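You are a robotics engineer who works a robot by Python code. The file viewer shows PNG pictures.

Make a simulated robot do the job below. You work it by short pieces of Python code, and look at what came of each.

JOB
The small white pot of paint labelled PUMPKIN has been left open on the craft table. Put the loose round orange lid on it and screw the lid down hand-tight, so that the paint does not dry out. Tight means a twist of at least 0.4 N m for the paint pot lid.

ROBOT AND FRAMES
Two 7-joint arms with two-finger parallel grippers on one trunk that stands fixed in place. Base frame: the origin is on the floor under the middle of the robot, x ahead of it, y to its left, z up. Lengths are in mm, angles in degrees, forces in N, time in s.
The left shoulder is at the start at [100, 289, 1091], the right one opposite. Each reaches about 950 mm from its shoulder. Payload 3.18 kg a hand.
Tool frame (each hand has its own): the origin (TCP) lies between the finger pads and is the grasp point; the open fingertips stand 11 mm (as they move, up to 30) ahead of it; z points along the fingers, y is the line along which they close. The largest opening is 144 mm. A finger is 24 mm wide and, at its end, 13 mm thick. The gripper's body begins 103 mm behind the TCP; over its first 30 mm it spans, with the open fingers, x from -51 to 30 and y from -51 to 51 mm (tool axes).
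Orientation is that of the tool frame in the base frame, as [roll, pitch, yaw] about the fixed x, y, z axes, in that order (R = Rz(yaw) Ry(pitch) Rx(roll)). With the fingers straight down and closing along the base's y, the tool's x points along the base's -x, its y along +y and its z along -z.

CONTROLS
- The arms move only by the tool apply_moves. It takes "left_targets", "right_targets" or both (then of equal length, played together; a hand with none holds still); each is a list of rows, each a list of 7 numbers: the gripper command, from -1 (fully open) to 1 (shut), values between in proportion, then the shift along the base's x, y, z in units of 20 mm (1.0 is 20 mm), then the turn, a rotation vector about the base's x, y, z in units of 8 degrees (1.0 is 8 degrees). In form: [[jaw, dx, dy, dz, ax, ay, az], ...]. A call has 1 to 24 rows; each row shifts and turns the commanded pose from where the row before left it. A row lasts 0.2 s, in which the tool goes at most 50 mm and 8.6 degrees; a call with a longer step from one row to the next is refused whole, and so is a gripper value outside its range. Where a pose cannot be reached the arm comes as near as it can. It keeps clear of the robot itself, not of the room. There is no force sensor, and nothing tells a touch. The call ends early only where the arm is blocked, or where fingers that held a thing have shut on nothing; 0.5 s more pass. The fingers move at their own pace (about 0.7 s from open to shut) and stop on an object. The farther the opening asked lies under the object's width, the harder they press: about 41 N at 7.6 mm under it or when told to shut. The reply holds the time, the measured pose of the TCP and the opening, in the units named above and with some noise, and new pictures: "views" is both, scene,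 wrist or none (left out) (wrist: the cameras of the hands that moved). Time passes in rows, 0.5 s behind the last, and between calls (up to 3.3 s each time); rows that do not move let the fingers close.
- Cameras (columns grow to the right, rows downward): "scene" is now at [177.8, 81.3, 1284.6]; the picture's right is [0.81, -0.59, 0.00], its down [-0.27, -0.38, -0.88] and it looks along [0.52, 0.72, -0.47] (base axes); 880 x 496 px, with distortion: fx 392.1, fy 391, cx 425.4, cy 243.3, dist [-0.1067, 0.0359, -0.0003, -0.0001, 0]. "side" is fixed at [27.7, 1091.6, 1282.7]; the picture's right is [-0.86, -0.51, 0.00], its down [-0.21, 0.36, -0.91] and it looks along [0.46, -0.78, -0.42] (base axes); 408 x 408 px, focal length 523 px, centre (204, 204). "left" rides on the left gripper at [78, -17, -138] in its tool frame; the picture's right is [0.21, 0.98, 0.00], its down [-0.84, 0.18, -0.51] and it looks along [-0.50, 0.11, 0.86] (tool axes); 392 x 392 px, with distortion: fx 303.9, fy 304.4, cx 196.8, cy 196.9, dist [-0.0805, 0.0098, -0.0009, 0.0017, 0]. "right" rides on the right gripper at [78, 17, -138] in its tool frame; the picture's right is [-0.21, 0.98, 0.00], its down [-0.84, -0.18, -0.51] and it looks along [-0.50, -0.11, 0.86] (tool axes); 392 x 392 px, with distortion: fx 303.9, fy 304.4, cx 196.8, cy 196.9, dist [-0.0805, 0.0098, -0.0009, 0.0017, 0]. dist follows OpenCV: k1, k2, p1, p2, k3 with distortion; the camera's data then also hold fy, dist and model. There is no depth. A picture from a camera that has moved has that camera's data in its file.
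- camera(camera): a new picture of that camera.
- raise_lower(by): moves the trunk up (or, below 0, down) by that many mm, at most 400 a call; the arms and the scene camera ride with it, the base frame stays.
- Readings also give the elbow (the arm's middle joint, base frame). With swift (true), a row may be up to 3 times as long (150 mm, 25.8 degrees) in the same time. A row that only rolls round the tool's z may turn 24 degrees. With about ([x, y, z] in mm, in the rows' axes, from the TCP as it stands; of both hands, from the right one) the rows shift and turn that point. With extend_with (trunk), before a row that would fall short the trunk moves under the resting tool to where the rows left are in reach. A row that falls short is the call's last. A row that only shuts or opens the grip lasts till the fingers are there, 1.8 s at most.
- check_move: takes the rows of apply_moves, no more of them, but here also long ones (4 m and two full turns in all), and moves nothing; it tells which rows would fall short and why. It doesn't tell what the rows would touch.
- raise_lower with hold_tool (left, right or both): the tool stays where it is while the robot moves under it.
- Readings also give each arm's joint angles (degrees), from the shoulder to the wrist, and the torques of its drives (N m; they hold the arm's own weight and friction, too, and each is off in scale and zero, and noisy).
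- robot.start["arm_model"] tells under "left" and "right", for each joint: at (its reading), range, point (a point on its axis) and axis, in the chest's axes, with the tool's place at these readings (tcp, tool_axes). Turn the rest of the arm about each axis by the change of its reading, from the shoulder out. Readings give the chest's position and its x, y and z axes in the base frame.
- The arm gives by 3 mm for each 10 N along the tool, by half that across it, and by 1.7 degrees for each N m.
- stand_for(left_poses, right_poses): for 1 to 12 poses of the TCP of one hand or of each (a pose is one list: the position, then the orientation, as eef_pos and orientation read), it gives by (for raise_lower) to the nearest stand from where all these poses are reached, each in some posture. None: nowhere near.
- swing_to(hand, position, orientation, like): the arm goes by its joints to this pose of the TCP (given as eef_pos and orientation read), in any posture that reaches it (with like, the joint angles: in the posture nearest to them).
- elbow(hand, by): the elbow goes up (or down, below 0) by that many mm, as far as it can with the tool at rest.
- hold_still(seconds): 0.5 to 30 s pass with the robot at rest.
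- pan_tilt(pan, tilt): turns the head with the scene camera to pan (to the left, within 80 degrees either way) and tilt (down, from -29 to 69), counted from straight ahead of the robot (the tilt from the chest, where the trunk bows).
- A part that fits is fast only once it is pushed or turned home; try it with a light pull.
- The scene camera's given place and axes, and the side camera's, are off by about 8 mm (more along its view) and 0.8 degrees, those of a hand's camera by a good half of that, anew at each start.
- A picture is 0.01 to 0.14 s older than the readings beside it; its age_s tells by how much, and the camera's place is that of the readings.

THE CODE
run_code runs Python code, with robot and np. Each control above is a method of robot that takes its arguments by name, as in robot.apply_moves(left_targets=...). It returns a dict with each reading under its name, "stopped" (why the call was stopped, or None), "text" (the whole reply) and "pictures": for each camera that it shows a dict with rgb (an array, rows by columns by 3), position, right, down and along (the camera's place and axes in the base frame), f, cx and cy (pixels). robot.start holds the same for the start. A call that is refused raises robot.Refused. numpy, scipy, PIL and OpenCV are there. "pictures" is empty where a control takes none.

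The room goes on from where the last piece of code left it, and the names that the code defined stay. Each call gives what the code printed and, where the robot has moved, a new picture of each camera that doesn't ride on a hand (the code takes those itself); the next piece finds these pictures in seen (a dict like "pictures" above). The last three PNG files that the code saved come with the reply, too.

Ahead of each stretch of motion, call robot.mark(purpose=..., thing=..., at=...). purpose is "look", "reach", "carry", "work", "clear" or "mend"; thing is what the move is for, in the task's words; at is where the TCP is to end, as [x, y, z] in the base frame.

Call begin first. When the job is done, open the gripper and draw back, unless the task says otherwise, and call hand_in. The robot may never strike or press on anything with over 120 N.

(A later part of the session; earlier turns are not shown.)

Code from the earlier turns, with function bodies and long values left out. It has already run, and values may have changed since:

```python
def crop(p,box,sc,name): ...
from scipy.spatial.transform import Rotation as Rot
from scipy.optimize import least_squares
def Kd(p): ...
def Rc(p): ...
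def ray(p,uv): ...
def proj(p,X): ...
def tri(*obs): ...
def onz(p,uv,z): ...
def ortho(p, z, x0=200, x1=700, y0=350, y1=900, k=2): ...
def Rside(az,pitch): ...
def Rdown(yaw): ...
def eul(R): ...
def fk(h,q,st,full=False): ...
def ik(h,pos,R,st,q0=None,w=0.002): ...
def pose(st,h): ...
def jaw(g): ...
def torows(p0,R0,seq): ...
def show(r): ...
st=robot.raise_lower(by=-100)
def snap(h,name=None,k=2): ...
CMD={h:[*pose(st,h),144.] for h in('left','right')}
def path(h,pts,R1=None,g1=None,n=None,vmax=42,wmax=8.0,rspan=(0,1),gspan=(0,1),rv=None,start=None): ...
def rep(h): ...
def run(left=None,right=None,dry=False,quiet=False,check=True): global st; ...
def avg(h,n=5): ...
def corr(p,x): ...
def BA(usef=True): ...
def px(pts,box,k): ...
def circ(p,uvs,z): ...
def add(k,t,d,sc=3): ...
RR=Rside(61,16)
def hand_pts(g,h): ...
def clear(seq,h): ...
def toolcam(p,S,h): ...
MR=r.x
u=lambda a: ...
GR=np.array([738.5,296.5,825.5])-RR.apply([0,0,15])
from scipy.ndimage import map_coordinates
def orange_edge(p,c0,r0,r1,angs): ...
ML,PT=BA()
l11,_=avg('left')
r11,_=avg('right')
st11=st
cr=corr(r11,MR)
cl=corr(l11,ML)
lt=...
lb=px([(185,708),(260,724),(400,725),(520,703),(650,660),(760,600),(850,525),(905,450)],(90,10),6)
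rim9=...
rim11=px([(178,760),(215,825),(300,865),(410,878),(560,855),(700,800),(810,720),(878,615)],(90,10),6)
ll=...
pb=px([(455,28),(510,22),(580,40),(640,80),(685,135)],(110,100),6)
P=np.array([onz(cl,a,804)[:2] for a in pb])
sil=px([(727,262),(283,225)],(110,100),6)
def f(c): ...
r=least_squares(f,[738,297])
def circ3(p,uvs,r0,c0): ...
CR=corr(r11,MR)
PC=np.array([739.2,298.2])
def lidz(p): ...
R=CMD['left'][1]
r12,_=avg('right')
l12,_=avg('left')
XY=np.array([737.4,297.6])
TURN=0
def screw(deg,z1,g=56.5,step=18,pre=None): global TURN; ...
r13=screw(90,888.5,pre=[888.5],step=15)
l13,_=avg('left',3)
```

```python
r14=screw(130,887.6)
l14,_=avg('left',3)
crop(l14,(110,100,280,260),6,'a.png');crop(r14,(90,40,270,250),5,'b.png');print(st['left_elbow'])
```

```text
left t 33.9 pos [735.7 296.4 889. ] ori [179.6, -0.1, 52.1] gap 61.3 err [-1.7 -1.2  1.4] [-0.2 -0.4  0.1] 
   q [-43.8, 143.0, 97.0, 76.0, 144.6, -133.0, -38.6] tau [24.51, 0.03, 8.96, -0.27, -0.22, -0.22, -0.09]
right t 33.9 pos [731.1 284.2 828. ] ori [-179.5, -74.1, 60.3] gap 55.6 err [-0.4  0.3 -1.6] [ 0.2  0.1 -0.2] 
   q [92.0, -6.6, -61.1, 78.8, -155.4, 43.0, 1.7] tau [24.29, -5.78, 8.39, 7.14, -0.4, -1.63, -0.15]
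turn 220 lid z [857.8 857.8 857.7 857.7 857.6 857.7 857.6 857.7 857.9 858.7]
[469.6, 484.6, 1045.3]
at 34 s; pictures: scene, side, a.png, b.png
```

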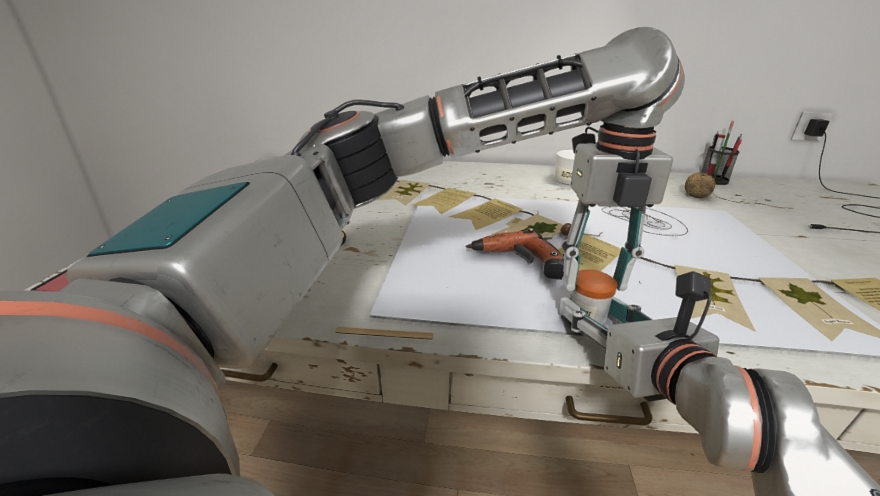

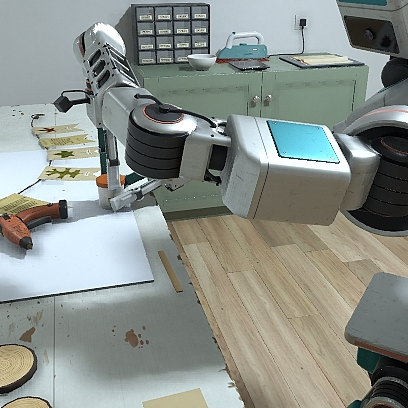

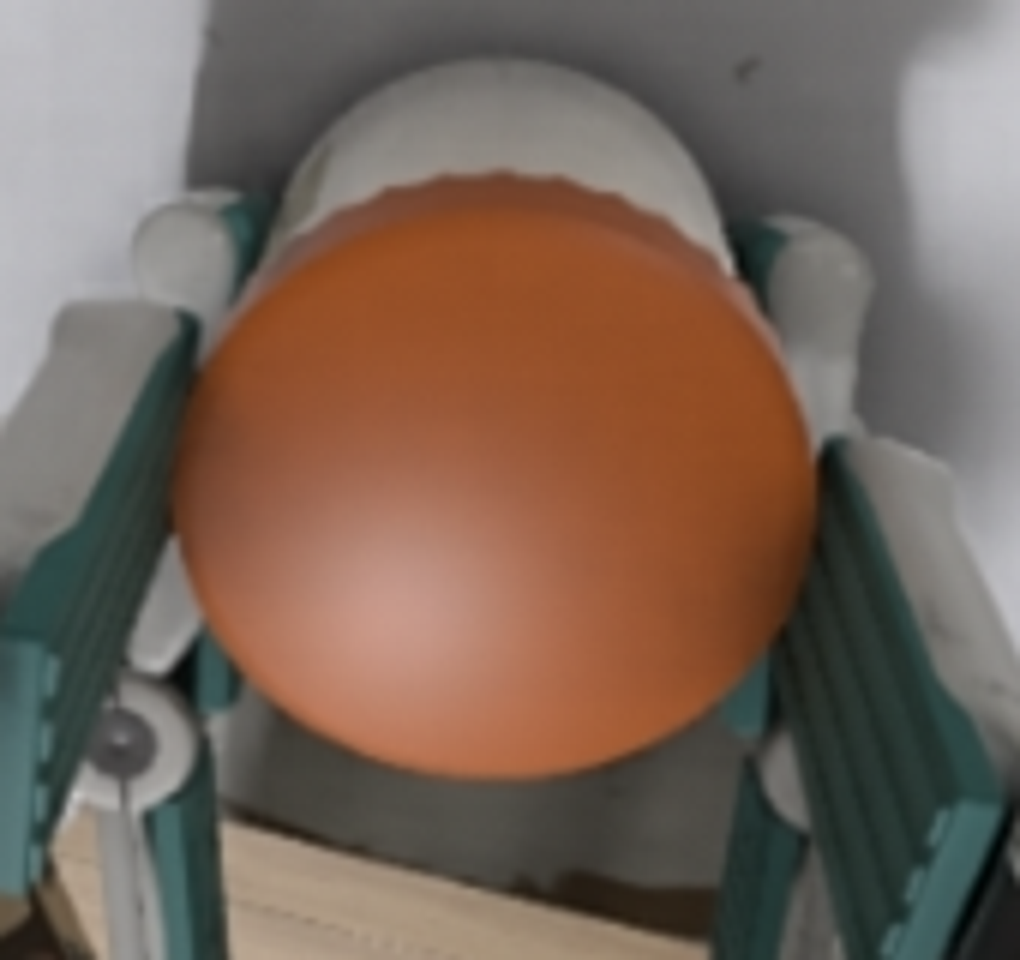

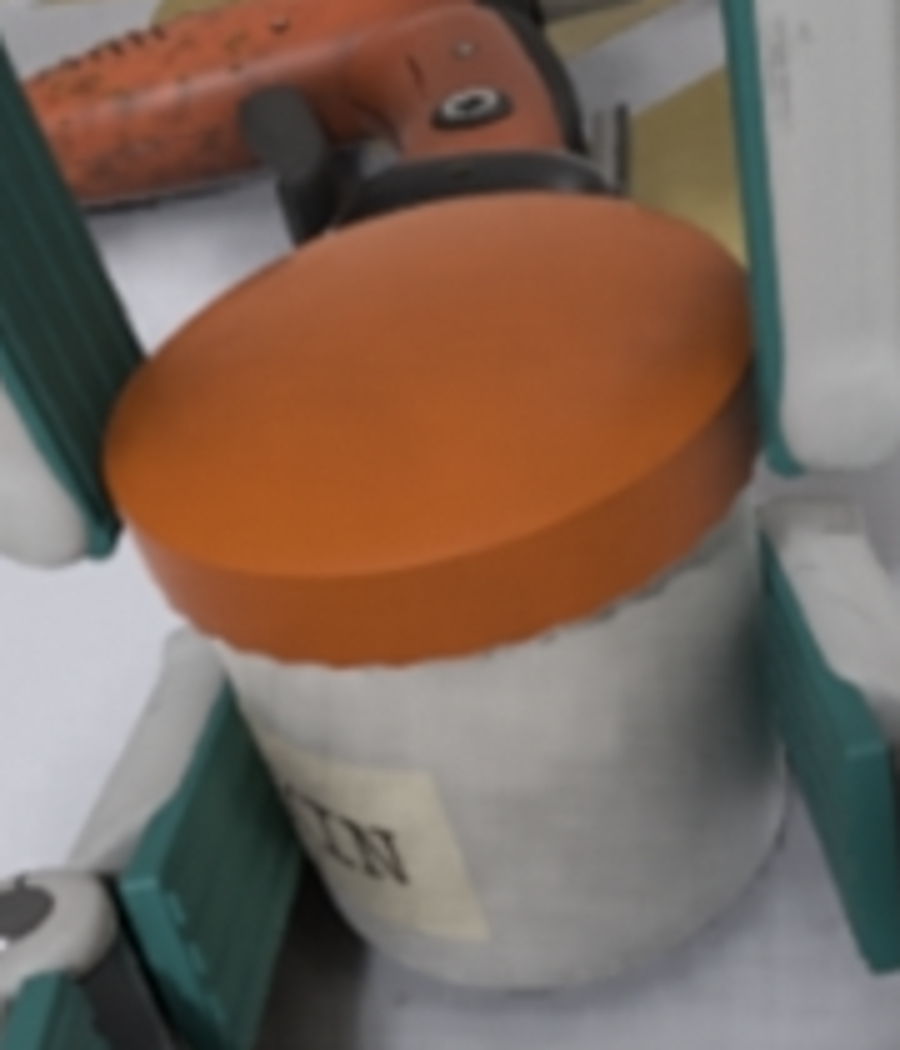

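```python
for d in(50,20,20,20):
    r15=screw(d,CMD['left'][0][2]-d/360*3.5,step=13)
    if st['left_joint torques'][6]<-0.2: break
l15,_=avg('left',3)
crop(l15,(110,100,280,260),6,'a.png');crop(r15,(90,40,270,250),5,'b.png');print([l for l in st['text'].split('\n') if 'allow' in l])
```

```text
left t 35.3 pos [736.2 296.7 888.6] ori [179.3, -0.2, 3.3] gap 61.3 err [-1.2 -0.9  1.5] [-0.7 -0.2  1.3] 
   q [-45.1, 143.0, 98.0, 75.7, 144.1, -133.2, -87.7] tau [24.1, 0.57, 8.42, 0.08, 0.09, -1.15, -0.76]
right t 35.3 pos [730.8 283.9 829.2] ori [179.8, -74.1, 59.8] gap 55.6 err [-0.7  0.  -0.4] [ 0.1 -0.1 -1.4] 
   q [91.0, -7.1, -60.9, 78.8, -158.2, 43.5, 3.1] tau [23.41, -5.48, 7.8, 6.72, -0.15, -1.34, -0.19]
turn 270 lid z [857.  857.1 857.1 857.1 857.1   nan   nan   nan   nan   nan]
["left joints allow a turn about the tool's z of: [100.0, -280.0]"]
at 35 s; pictures: scene, side, a.png, b.png
```

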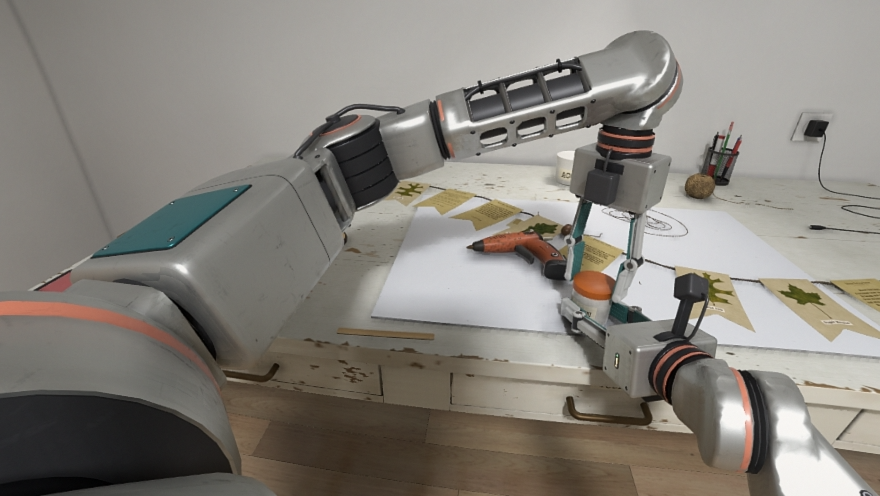

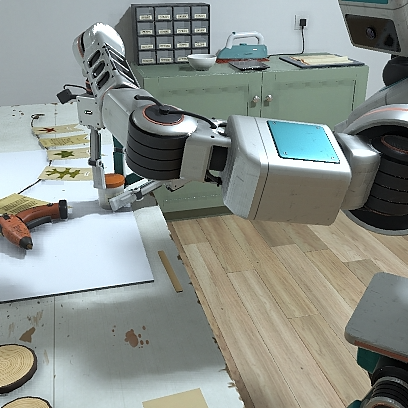

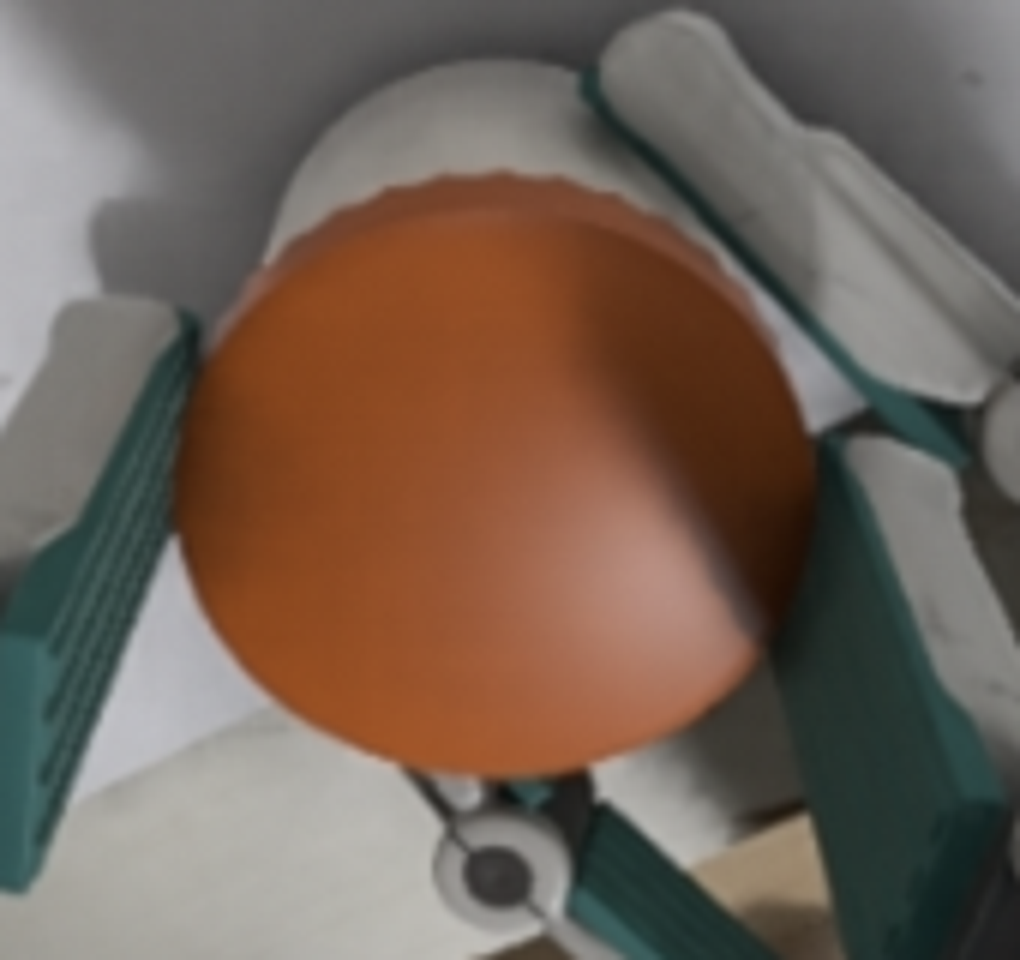

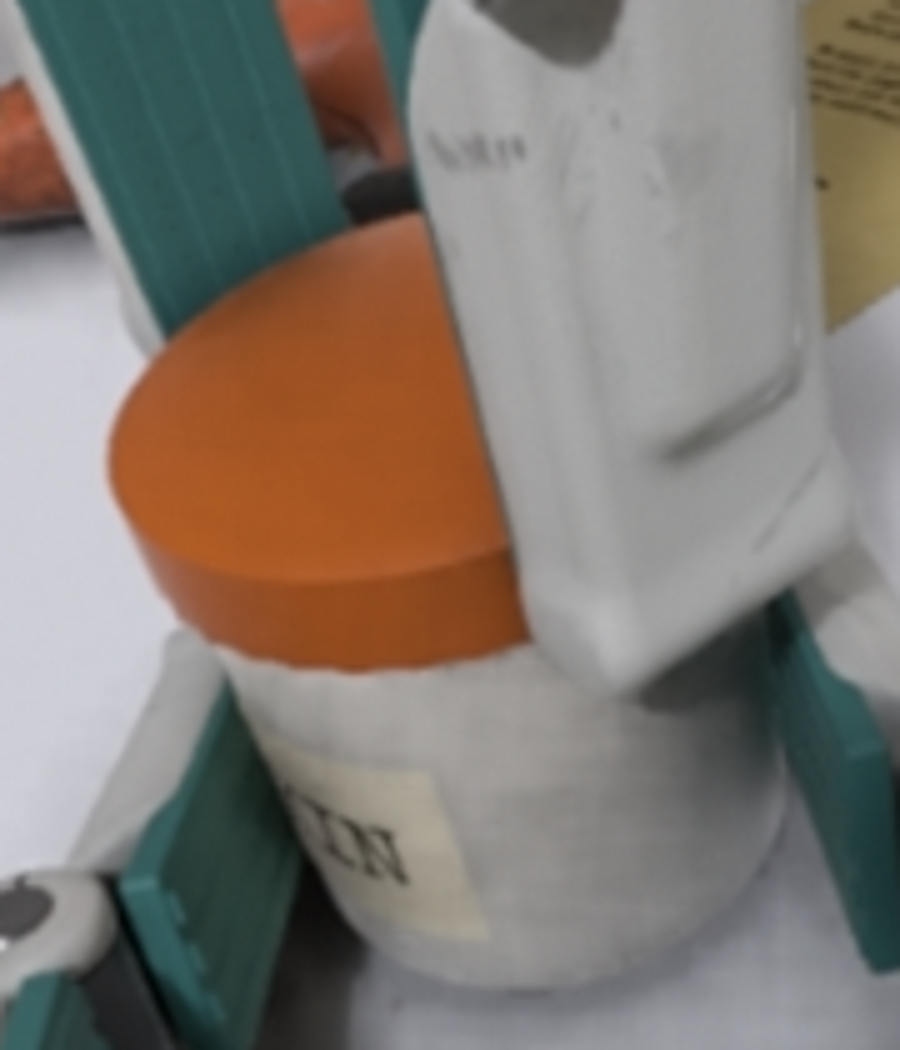

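```python
st=robot.hold_still(seconds=0.5);rep('left');rep('right')
a=np.mean([robot.camera(camera='scene')['pictures']['scene']['rgb'] for _ in range(4)],0).astype(np.uint8)
crop(a,(545,245,665,345),9,'a.png');r16,_=avg('right',3);crop(r16,(0,0,392,392),3,'b.png');print(lidz(r16))
```

```text
left t 35.8 pos [736.2 296.8 888.6] ori [179.3, -0.2, 3.2] gap 61.3 err [-1.2 -0.8  1.5] [-0.7 -0.2  1.2] 
   q [-45.1, 143.0, 98.0, 75.7, 144.1, -133.2, -87.7] tau [24.47, 0.18, 8.01, -0.38, 0.1, -1.08, -0.71]
right t 35.8 pos [730.8 284.  829.2] ori [179.8, -74.1, 59.8] gap 55.6 err [-0.7  0.1 -0.4] [ 0.1 -0.1 -1.4] 
   q [91.0, -7.1, -61.0, 78.8, -158.1, 43.5, 3.1] tau [23.29, -5.58, 7.97, 6.8, -0.28, -1.21, -0.16]
[856.9 857.1 857.1 857.1 857.    nan   nan   nan   nan   nan]
at 36 s; pictures: scene, side, a.png, b.png
```

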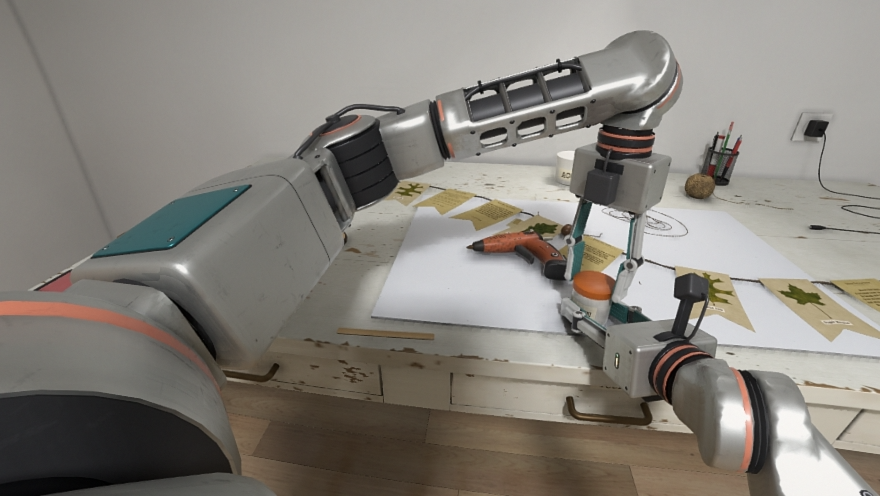

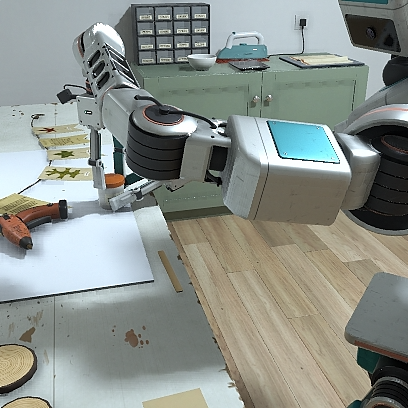

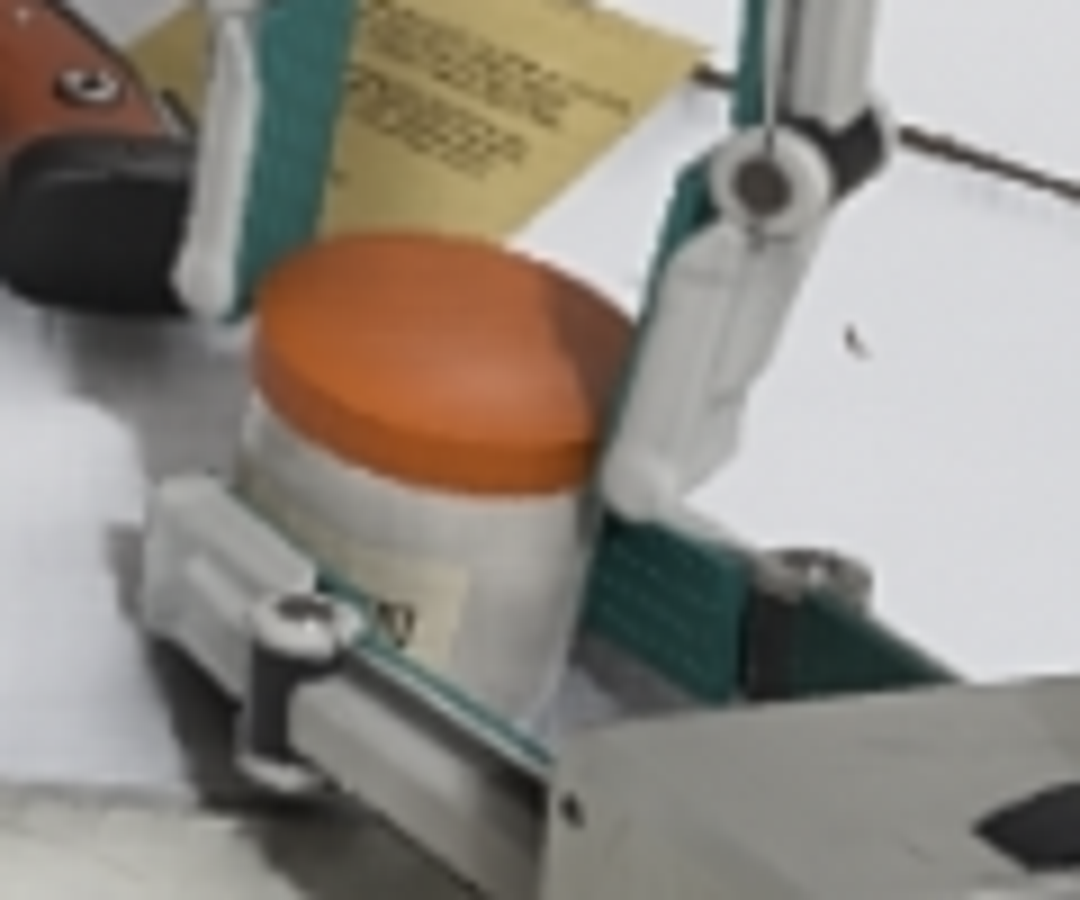

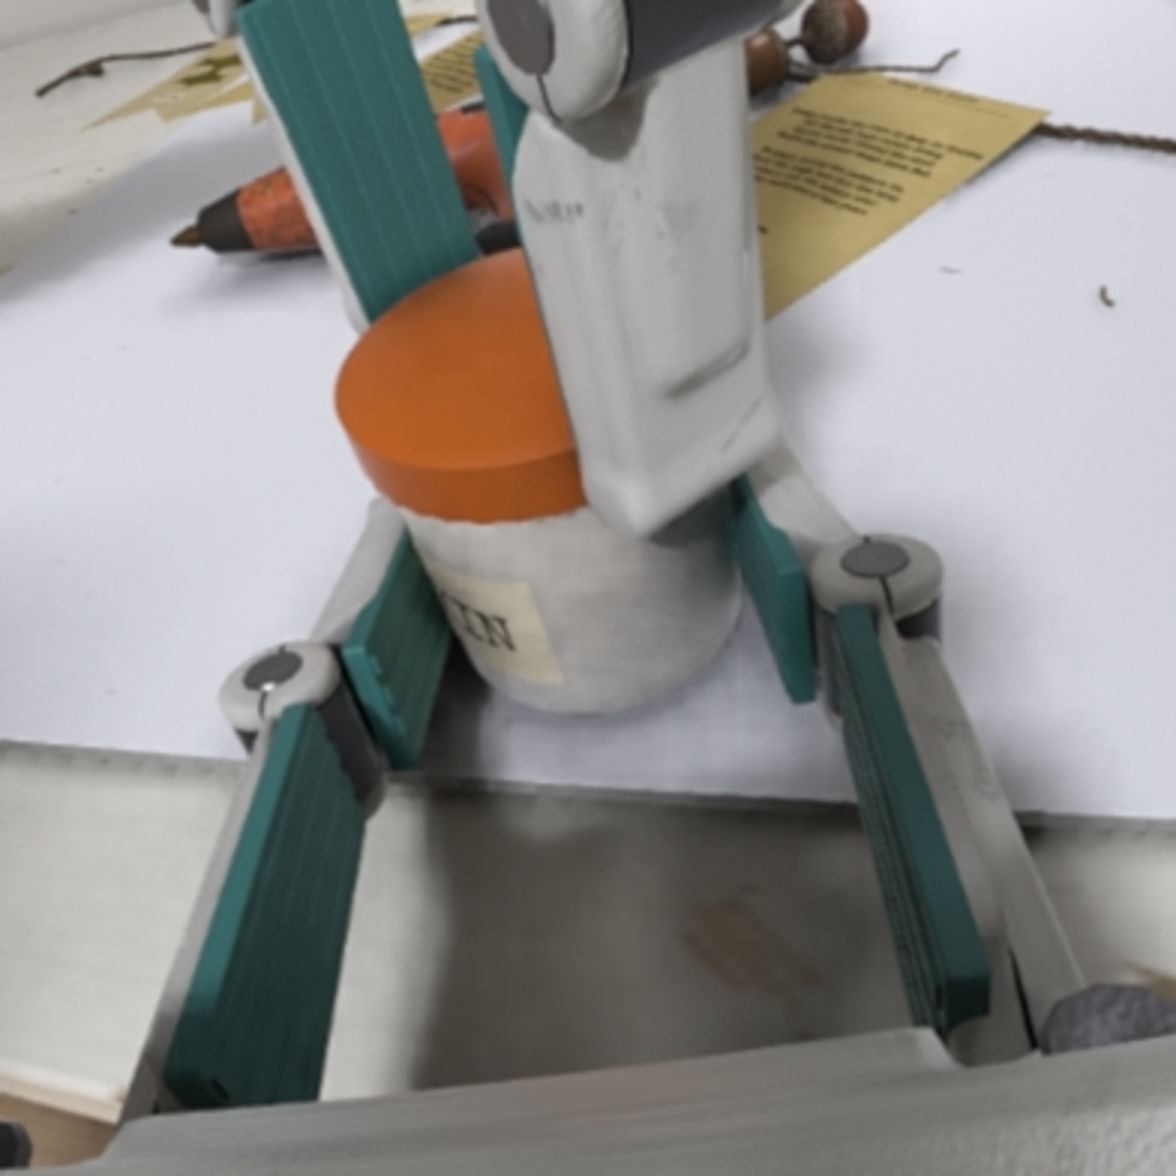

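```python
back=GR-RR.apply([0,0,150])+np.array([0,0,15])
sr=[(GR,RR,100)]+path('right',[GR-RR.apply([0,0,70]),back],n=6,start=(GR,RR,100))
pl,Rl,_=CMD['left']
HOME=np.array([350.8,718.3])
sl=path('left',[(*XY,935),(*HOME,935),(*HOME,889)],Rdown(60),n=20,rspan=(0.12,0.88),start=(pl,Rl,50))
sl+=[(np.array([*HOME,z]),Rdown(60),50) for z in(885.5,883.3)]
run(left=sl,dry=True)
robot.mark(purpose='clear',thing='pot of paint labelled PUMPKIN',at=[float(v) for v in back.round()])
run(left=[(pl,Rl,50)],right=sr)
r17,_=avg('right',3);crop(r17,(0,0,392,392),3,'a.png')
```

```text
22 rows: every row is in reach
left t 38.2 pos [737.9 297.5 887.7] ori [179.8, 0.0, 2.0] gap 61.3 err [ 0.5 -0.1  0.6] [-0.2 -0.  -0. ] 
   q [-44.5, 143.2, 97.9, 75.5, 144.8, -134.0, -88.3] tau [25.65, 1.53, 8.7, -0.68, 0.11, 0.08, 0.04]
right t 38.2 pos [662.1 158.9 884.3] ori [179.8, -74.1, 60.8] gap 99.7 err [ 0.5  1.1 -1.7] [ 0.1 -0.1 -0.4] 
   q [90.6, 12.5, -58.1, 111.4, -159.0, 59.3, 7.4] tau [21.52, -2.56, 8.66, 5.48, -0.35, -1.14, -0.06]
at 38 s; pictures: scene, side, a.png
```

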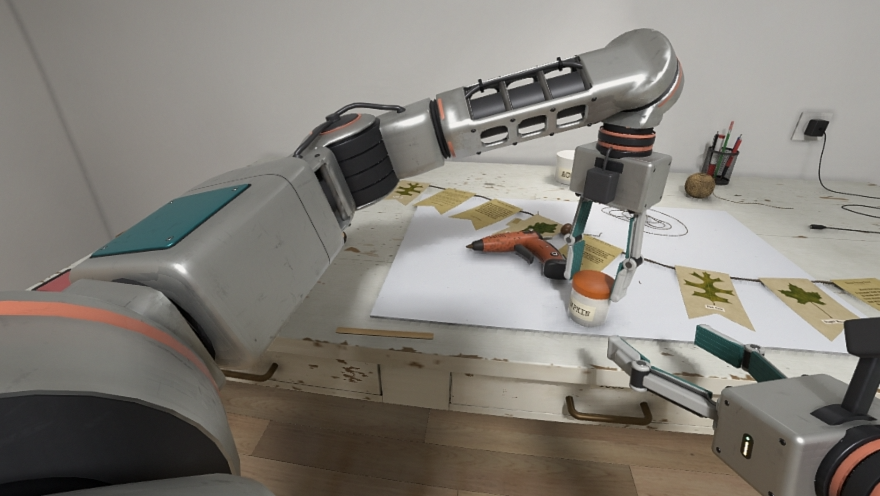

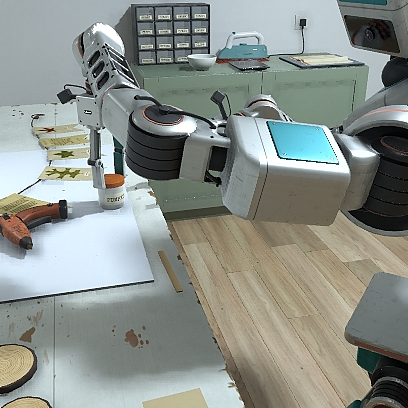

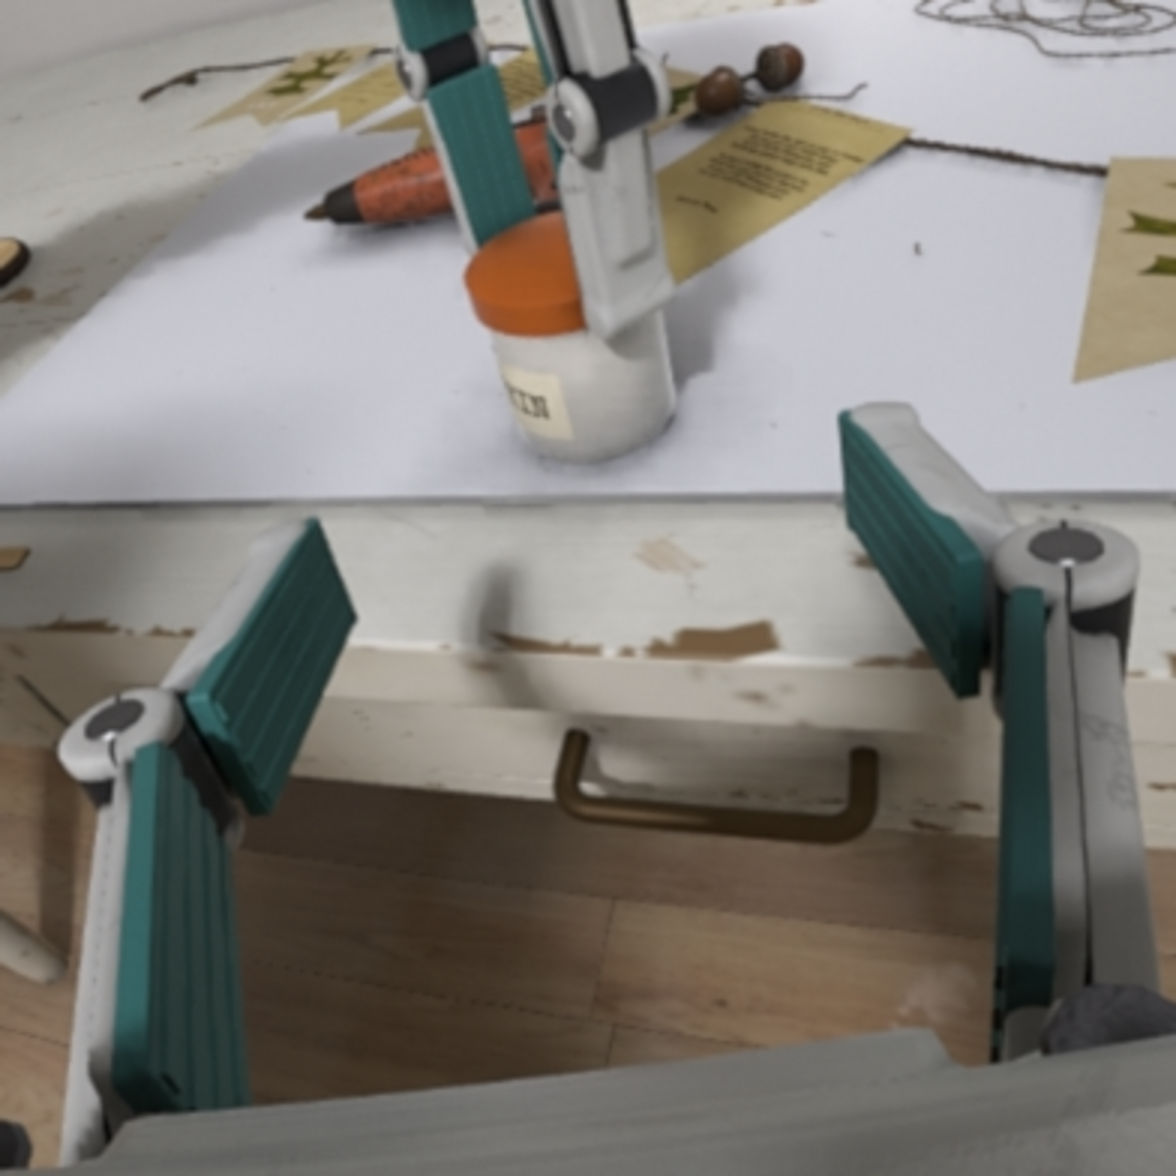

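```python
Rh=Rdown(62.5)
sl=path('left',[(*XY,935),(*HOME,935),(*HOME,888.5)],Rh,n=20,rspan=(0.12,0.88))
sl+=[(np.array([*HOME,z]),Rh,50) for z in(885,882.6)]
robot.mark(purpose='carry',thing='pot of paint labelled PUMPKIN',at=[351,718,883])
run(left=sl)
l18,_=avg('left',3);crop(l18,(0,0,392,392),3,'a.png')
crop(robot.camera(camera='scene')['pictures']['scene'],(190,190,300,300),9,'b.png')
```

```text
left t 43.6 pos [352.3 719.  883.8] ori [179.9, 0.0, 62.2] gap 61.3 err [1.5 0.7 1.2] [-0.  -0.1 -0.3] 
   q [100.0, 118.5, -54.2, 101.4, 148.6, -125.7, -85.7] tau [1.05, 10.24, 9.9, -2.07, -0.07, 0.15, -0.02]
at 44 s; pictures: scene, side, a.png, b.png
```

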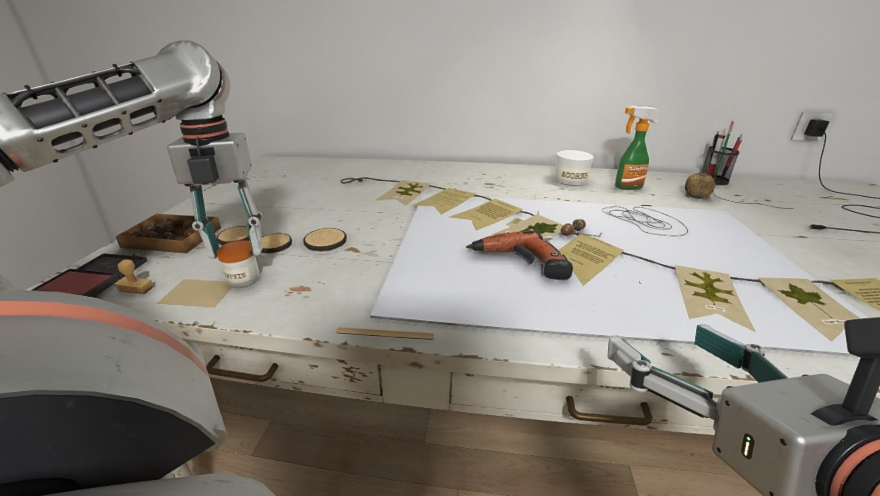

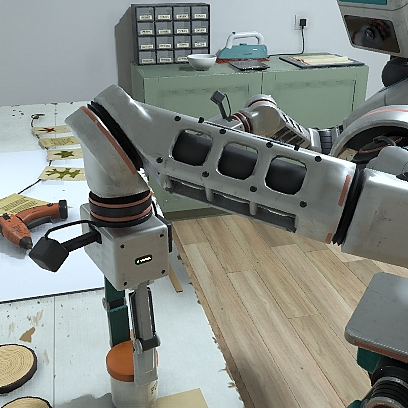

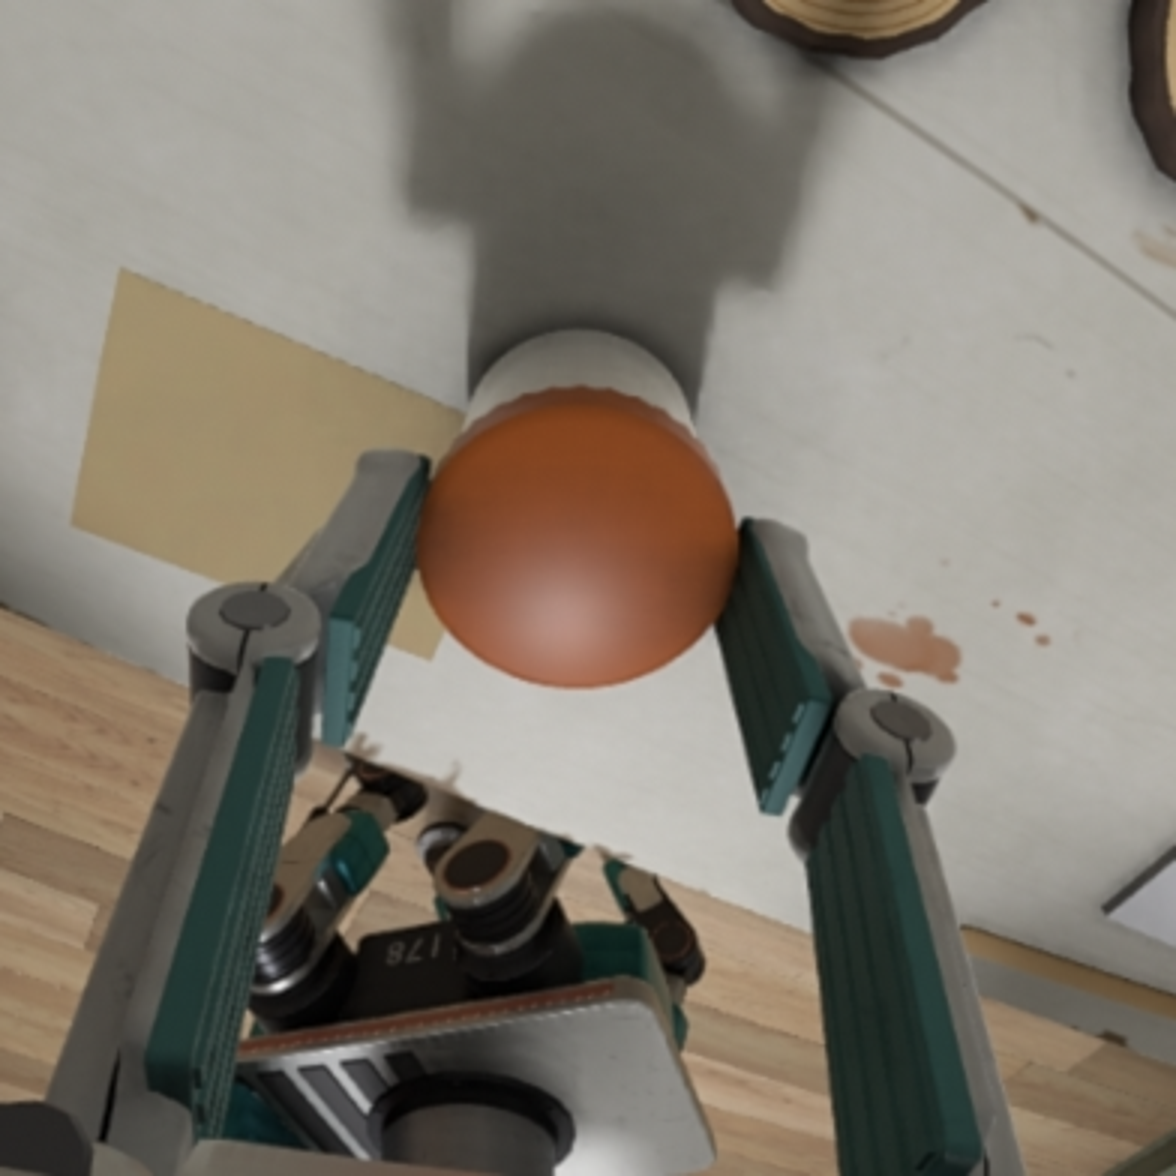

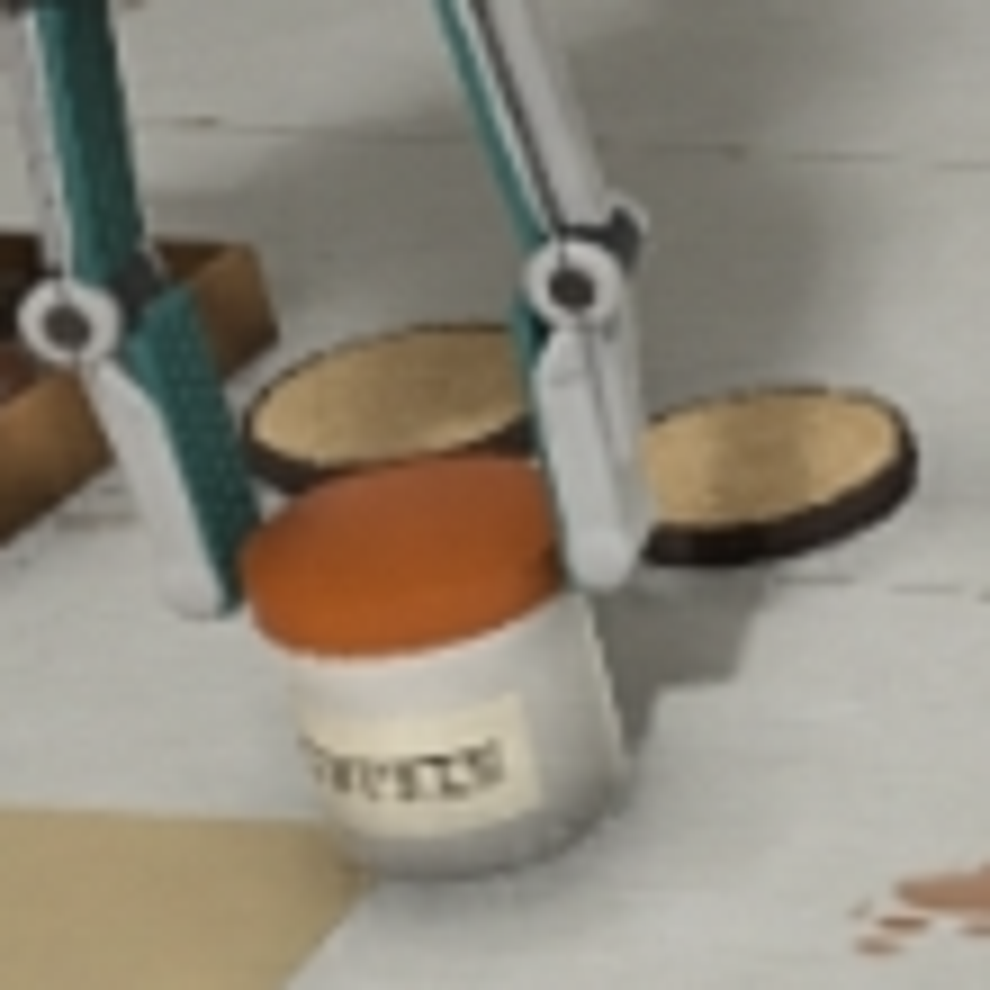

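```python
p,R,_=CMD['left']
robot.mark(purpose='clear',thing='pot of paint labelled PUMPKIN',at=[360,680,985])
sq=[(p,R,95)]+path('left',[(*HOME,950),(360,680,985)],g1=120,n=6,start=(p,R,95))
run(left=sq)
l19,_=avg('left',3);crop(l19,(0,0,392,392),2,'a.png')
crop(robot.camera(camera='scene')['pictures']['scene'],(190,190,300,300),8,'b.png')
crop(robot.camera(camera='side')['pictures']['side'],(80,300,200,408),8,'c.png')
```

```text
left t 46.1 pos [360.2 680.5 985.9] ori [-179.9, -0.2, 62.6] gap 120.3 err [0.2 0.5 0.9] [ 0.2 -0.   0.1] 
   q [74.6, 129.5, -32.0, 98.3, 163.9, -122.8, -87.9] tau [0.21, 16.18, 8.71, -4.63, -0.02, 0.11, -0.04]
at 46 s; pictures: scene, side, a.png, b.png, c.png
```

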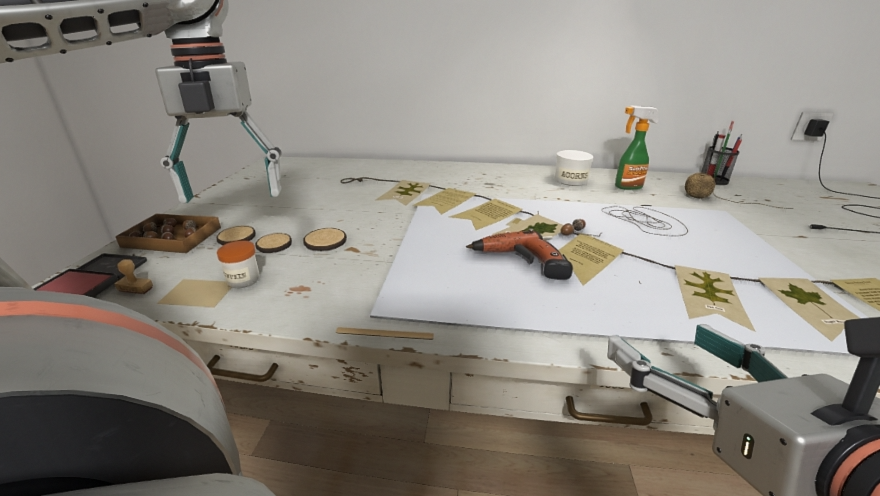

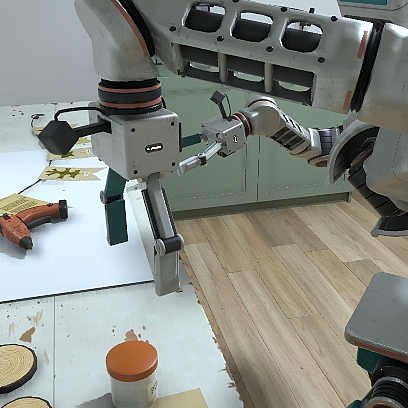

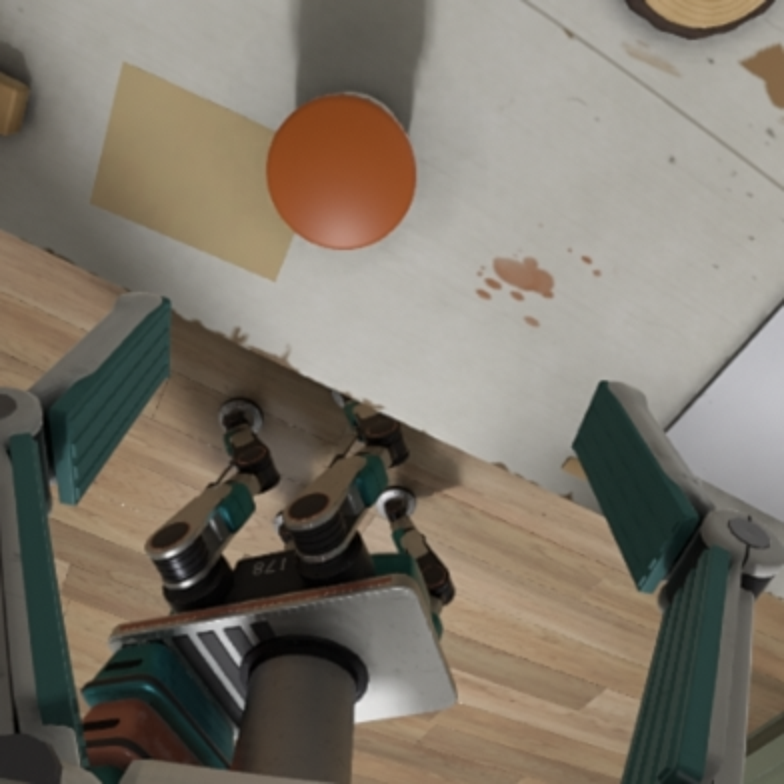

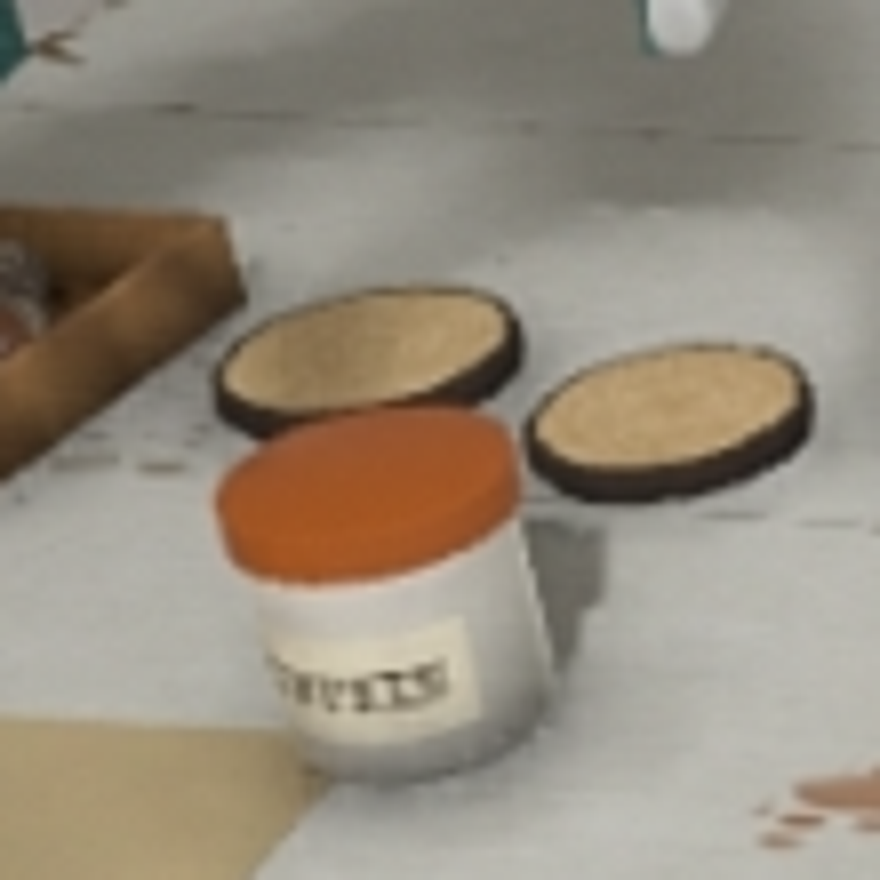

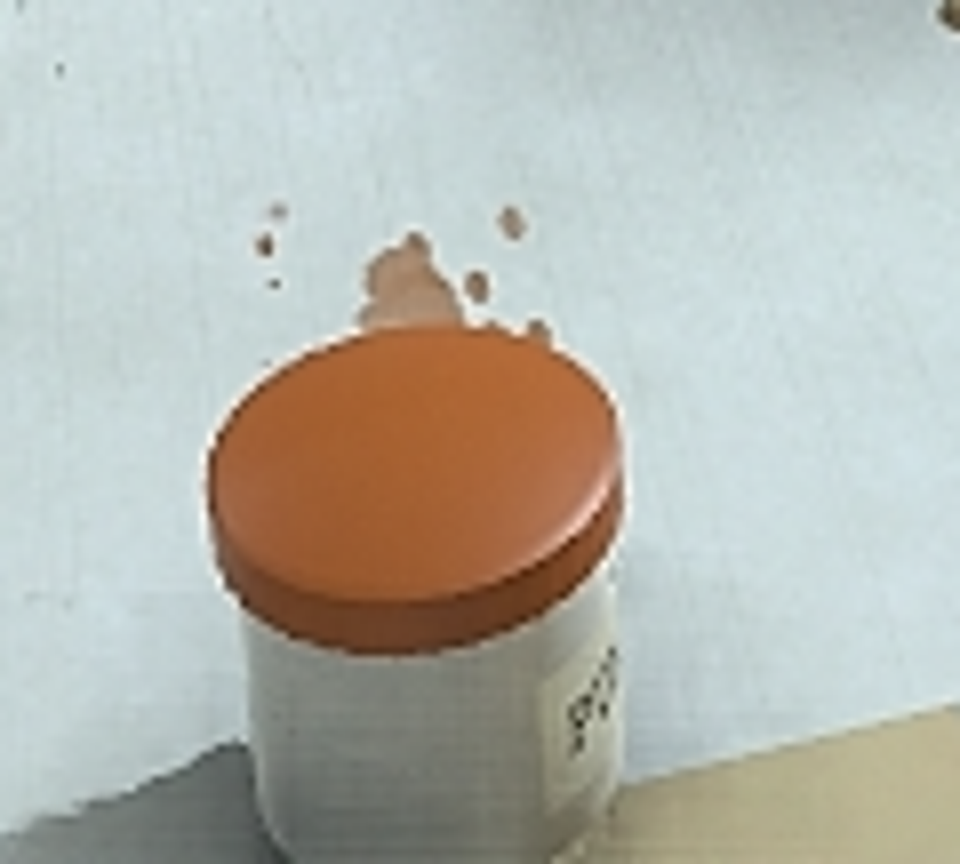

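Request:
hand_in()

```text
Handed in.
```

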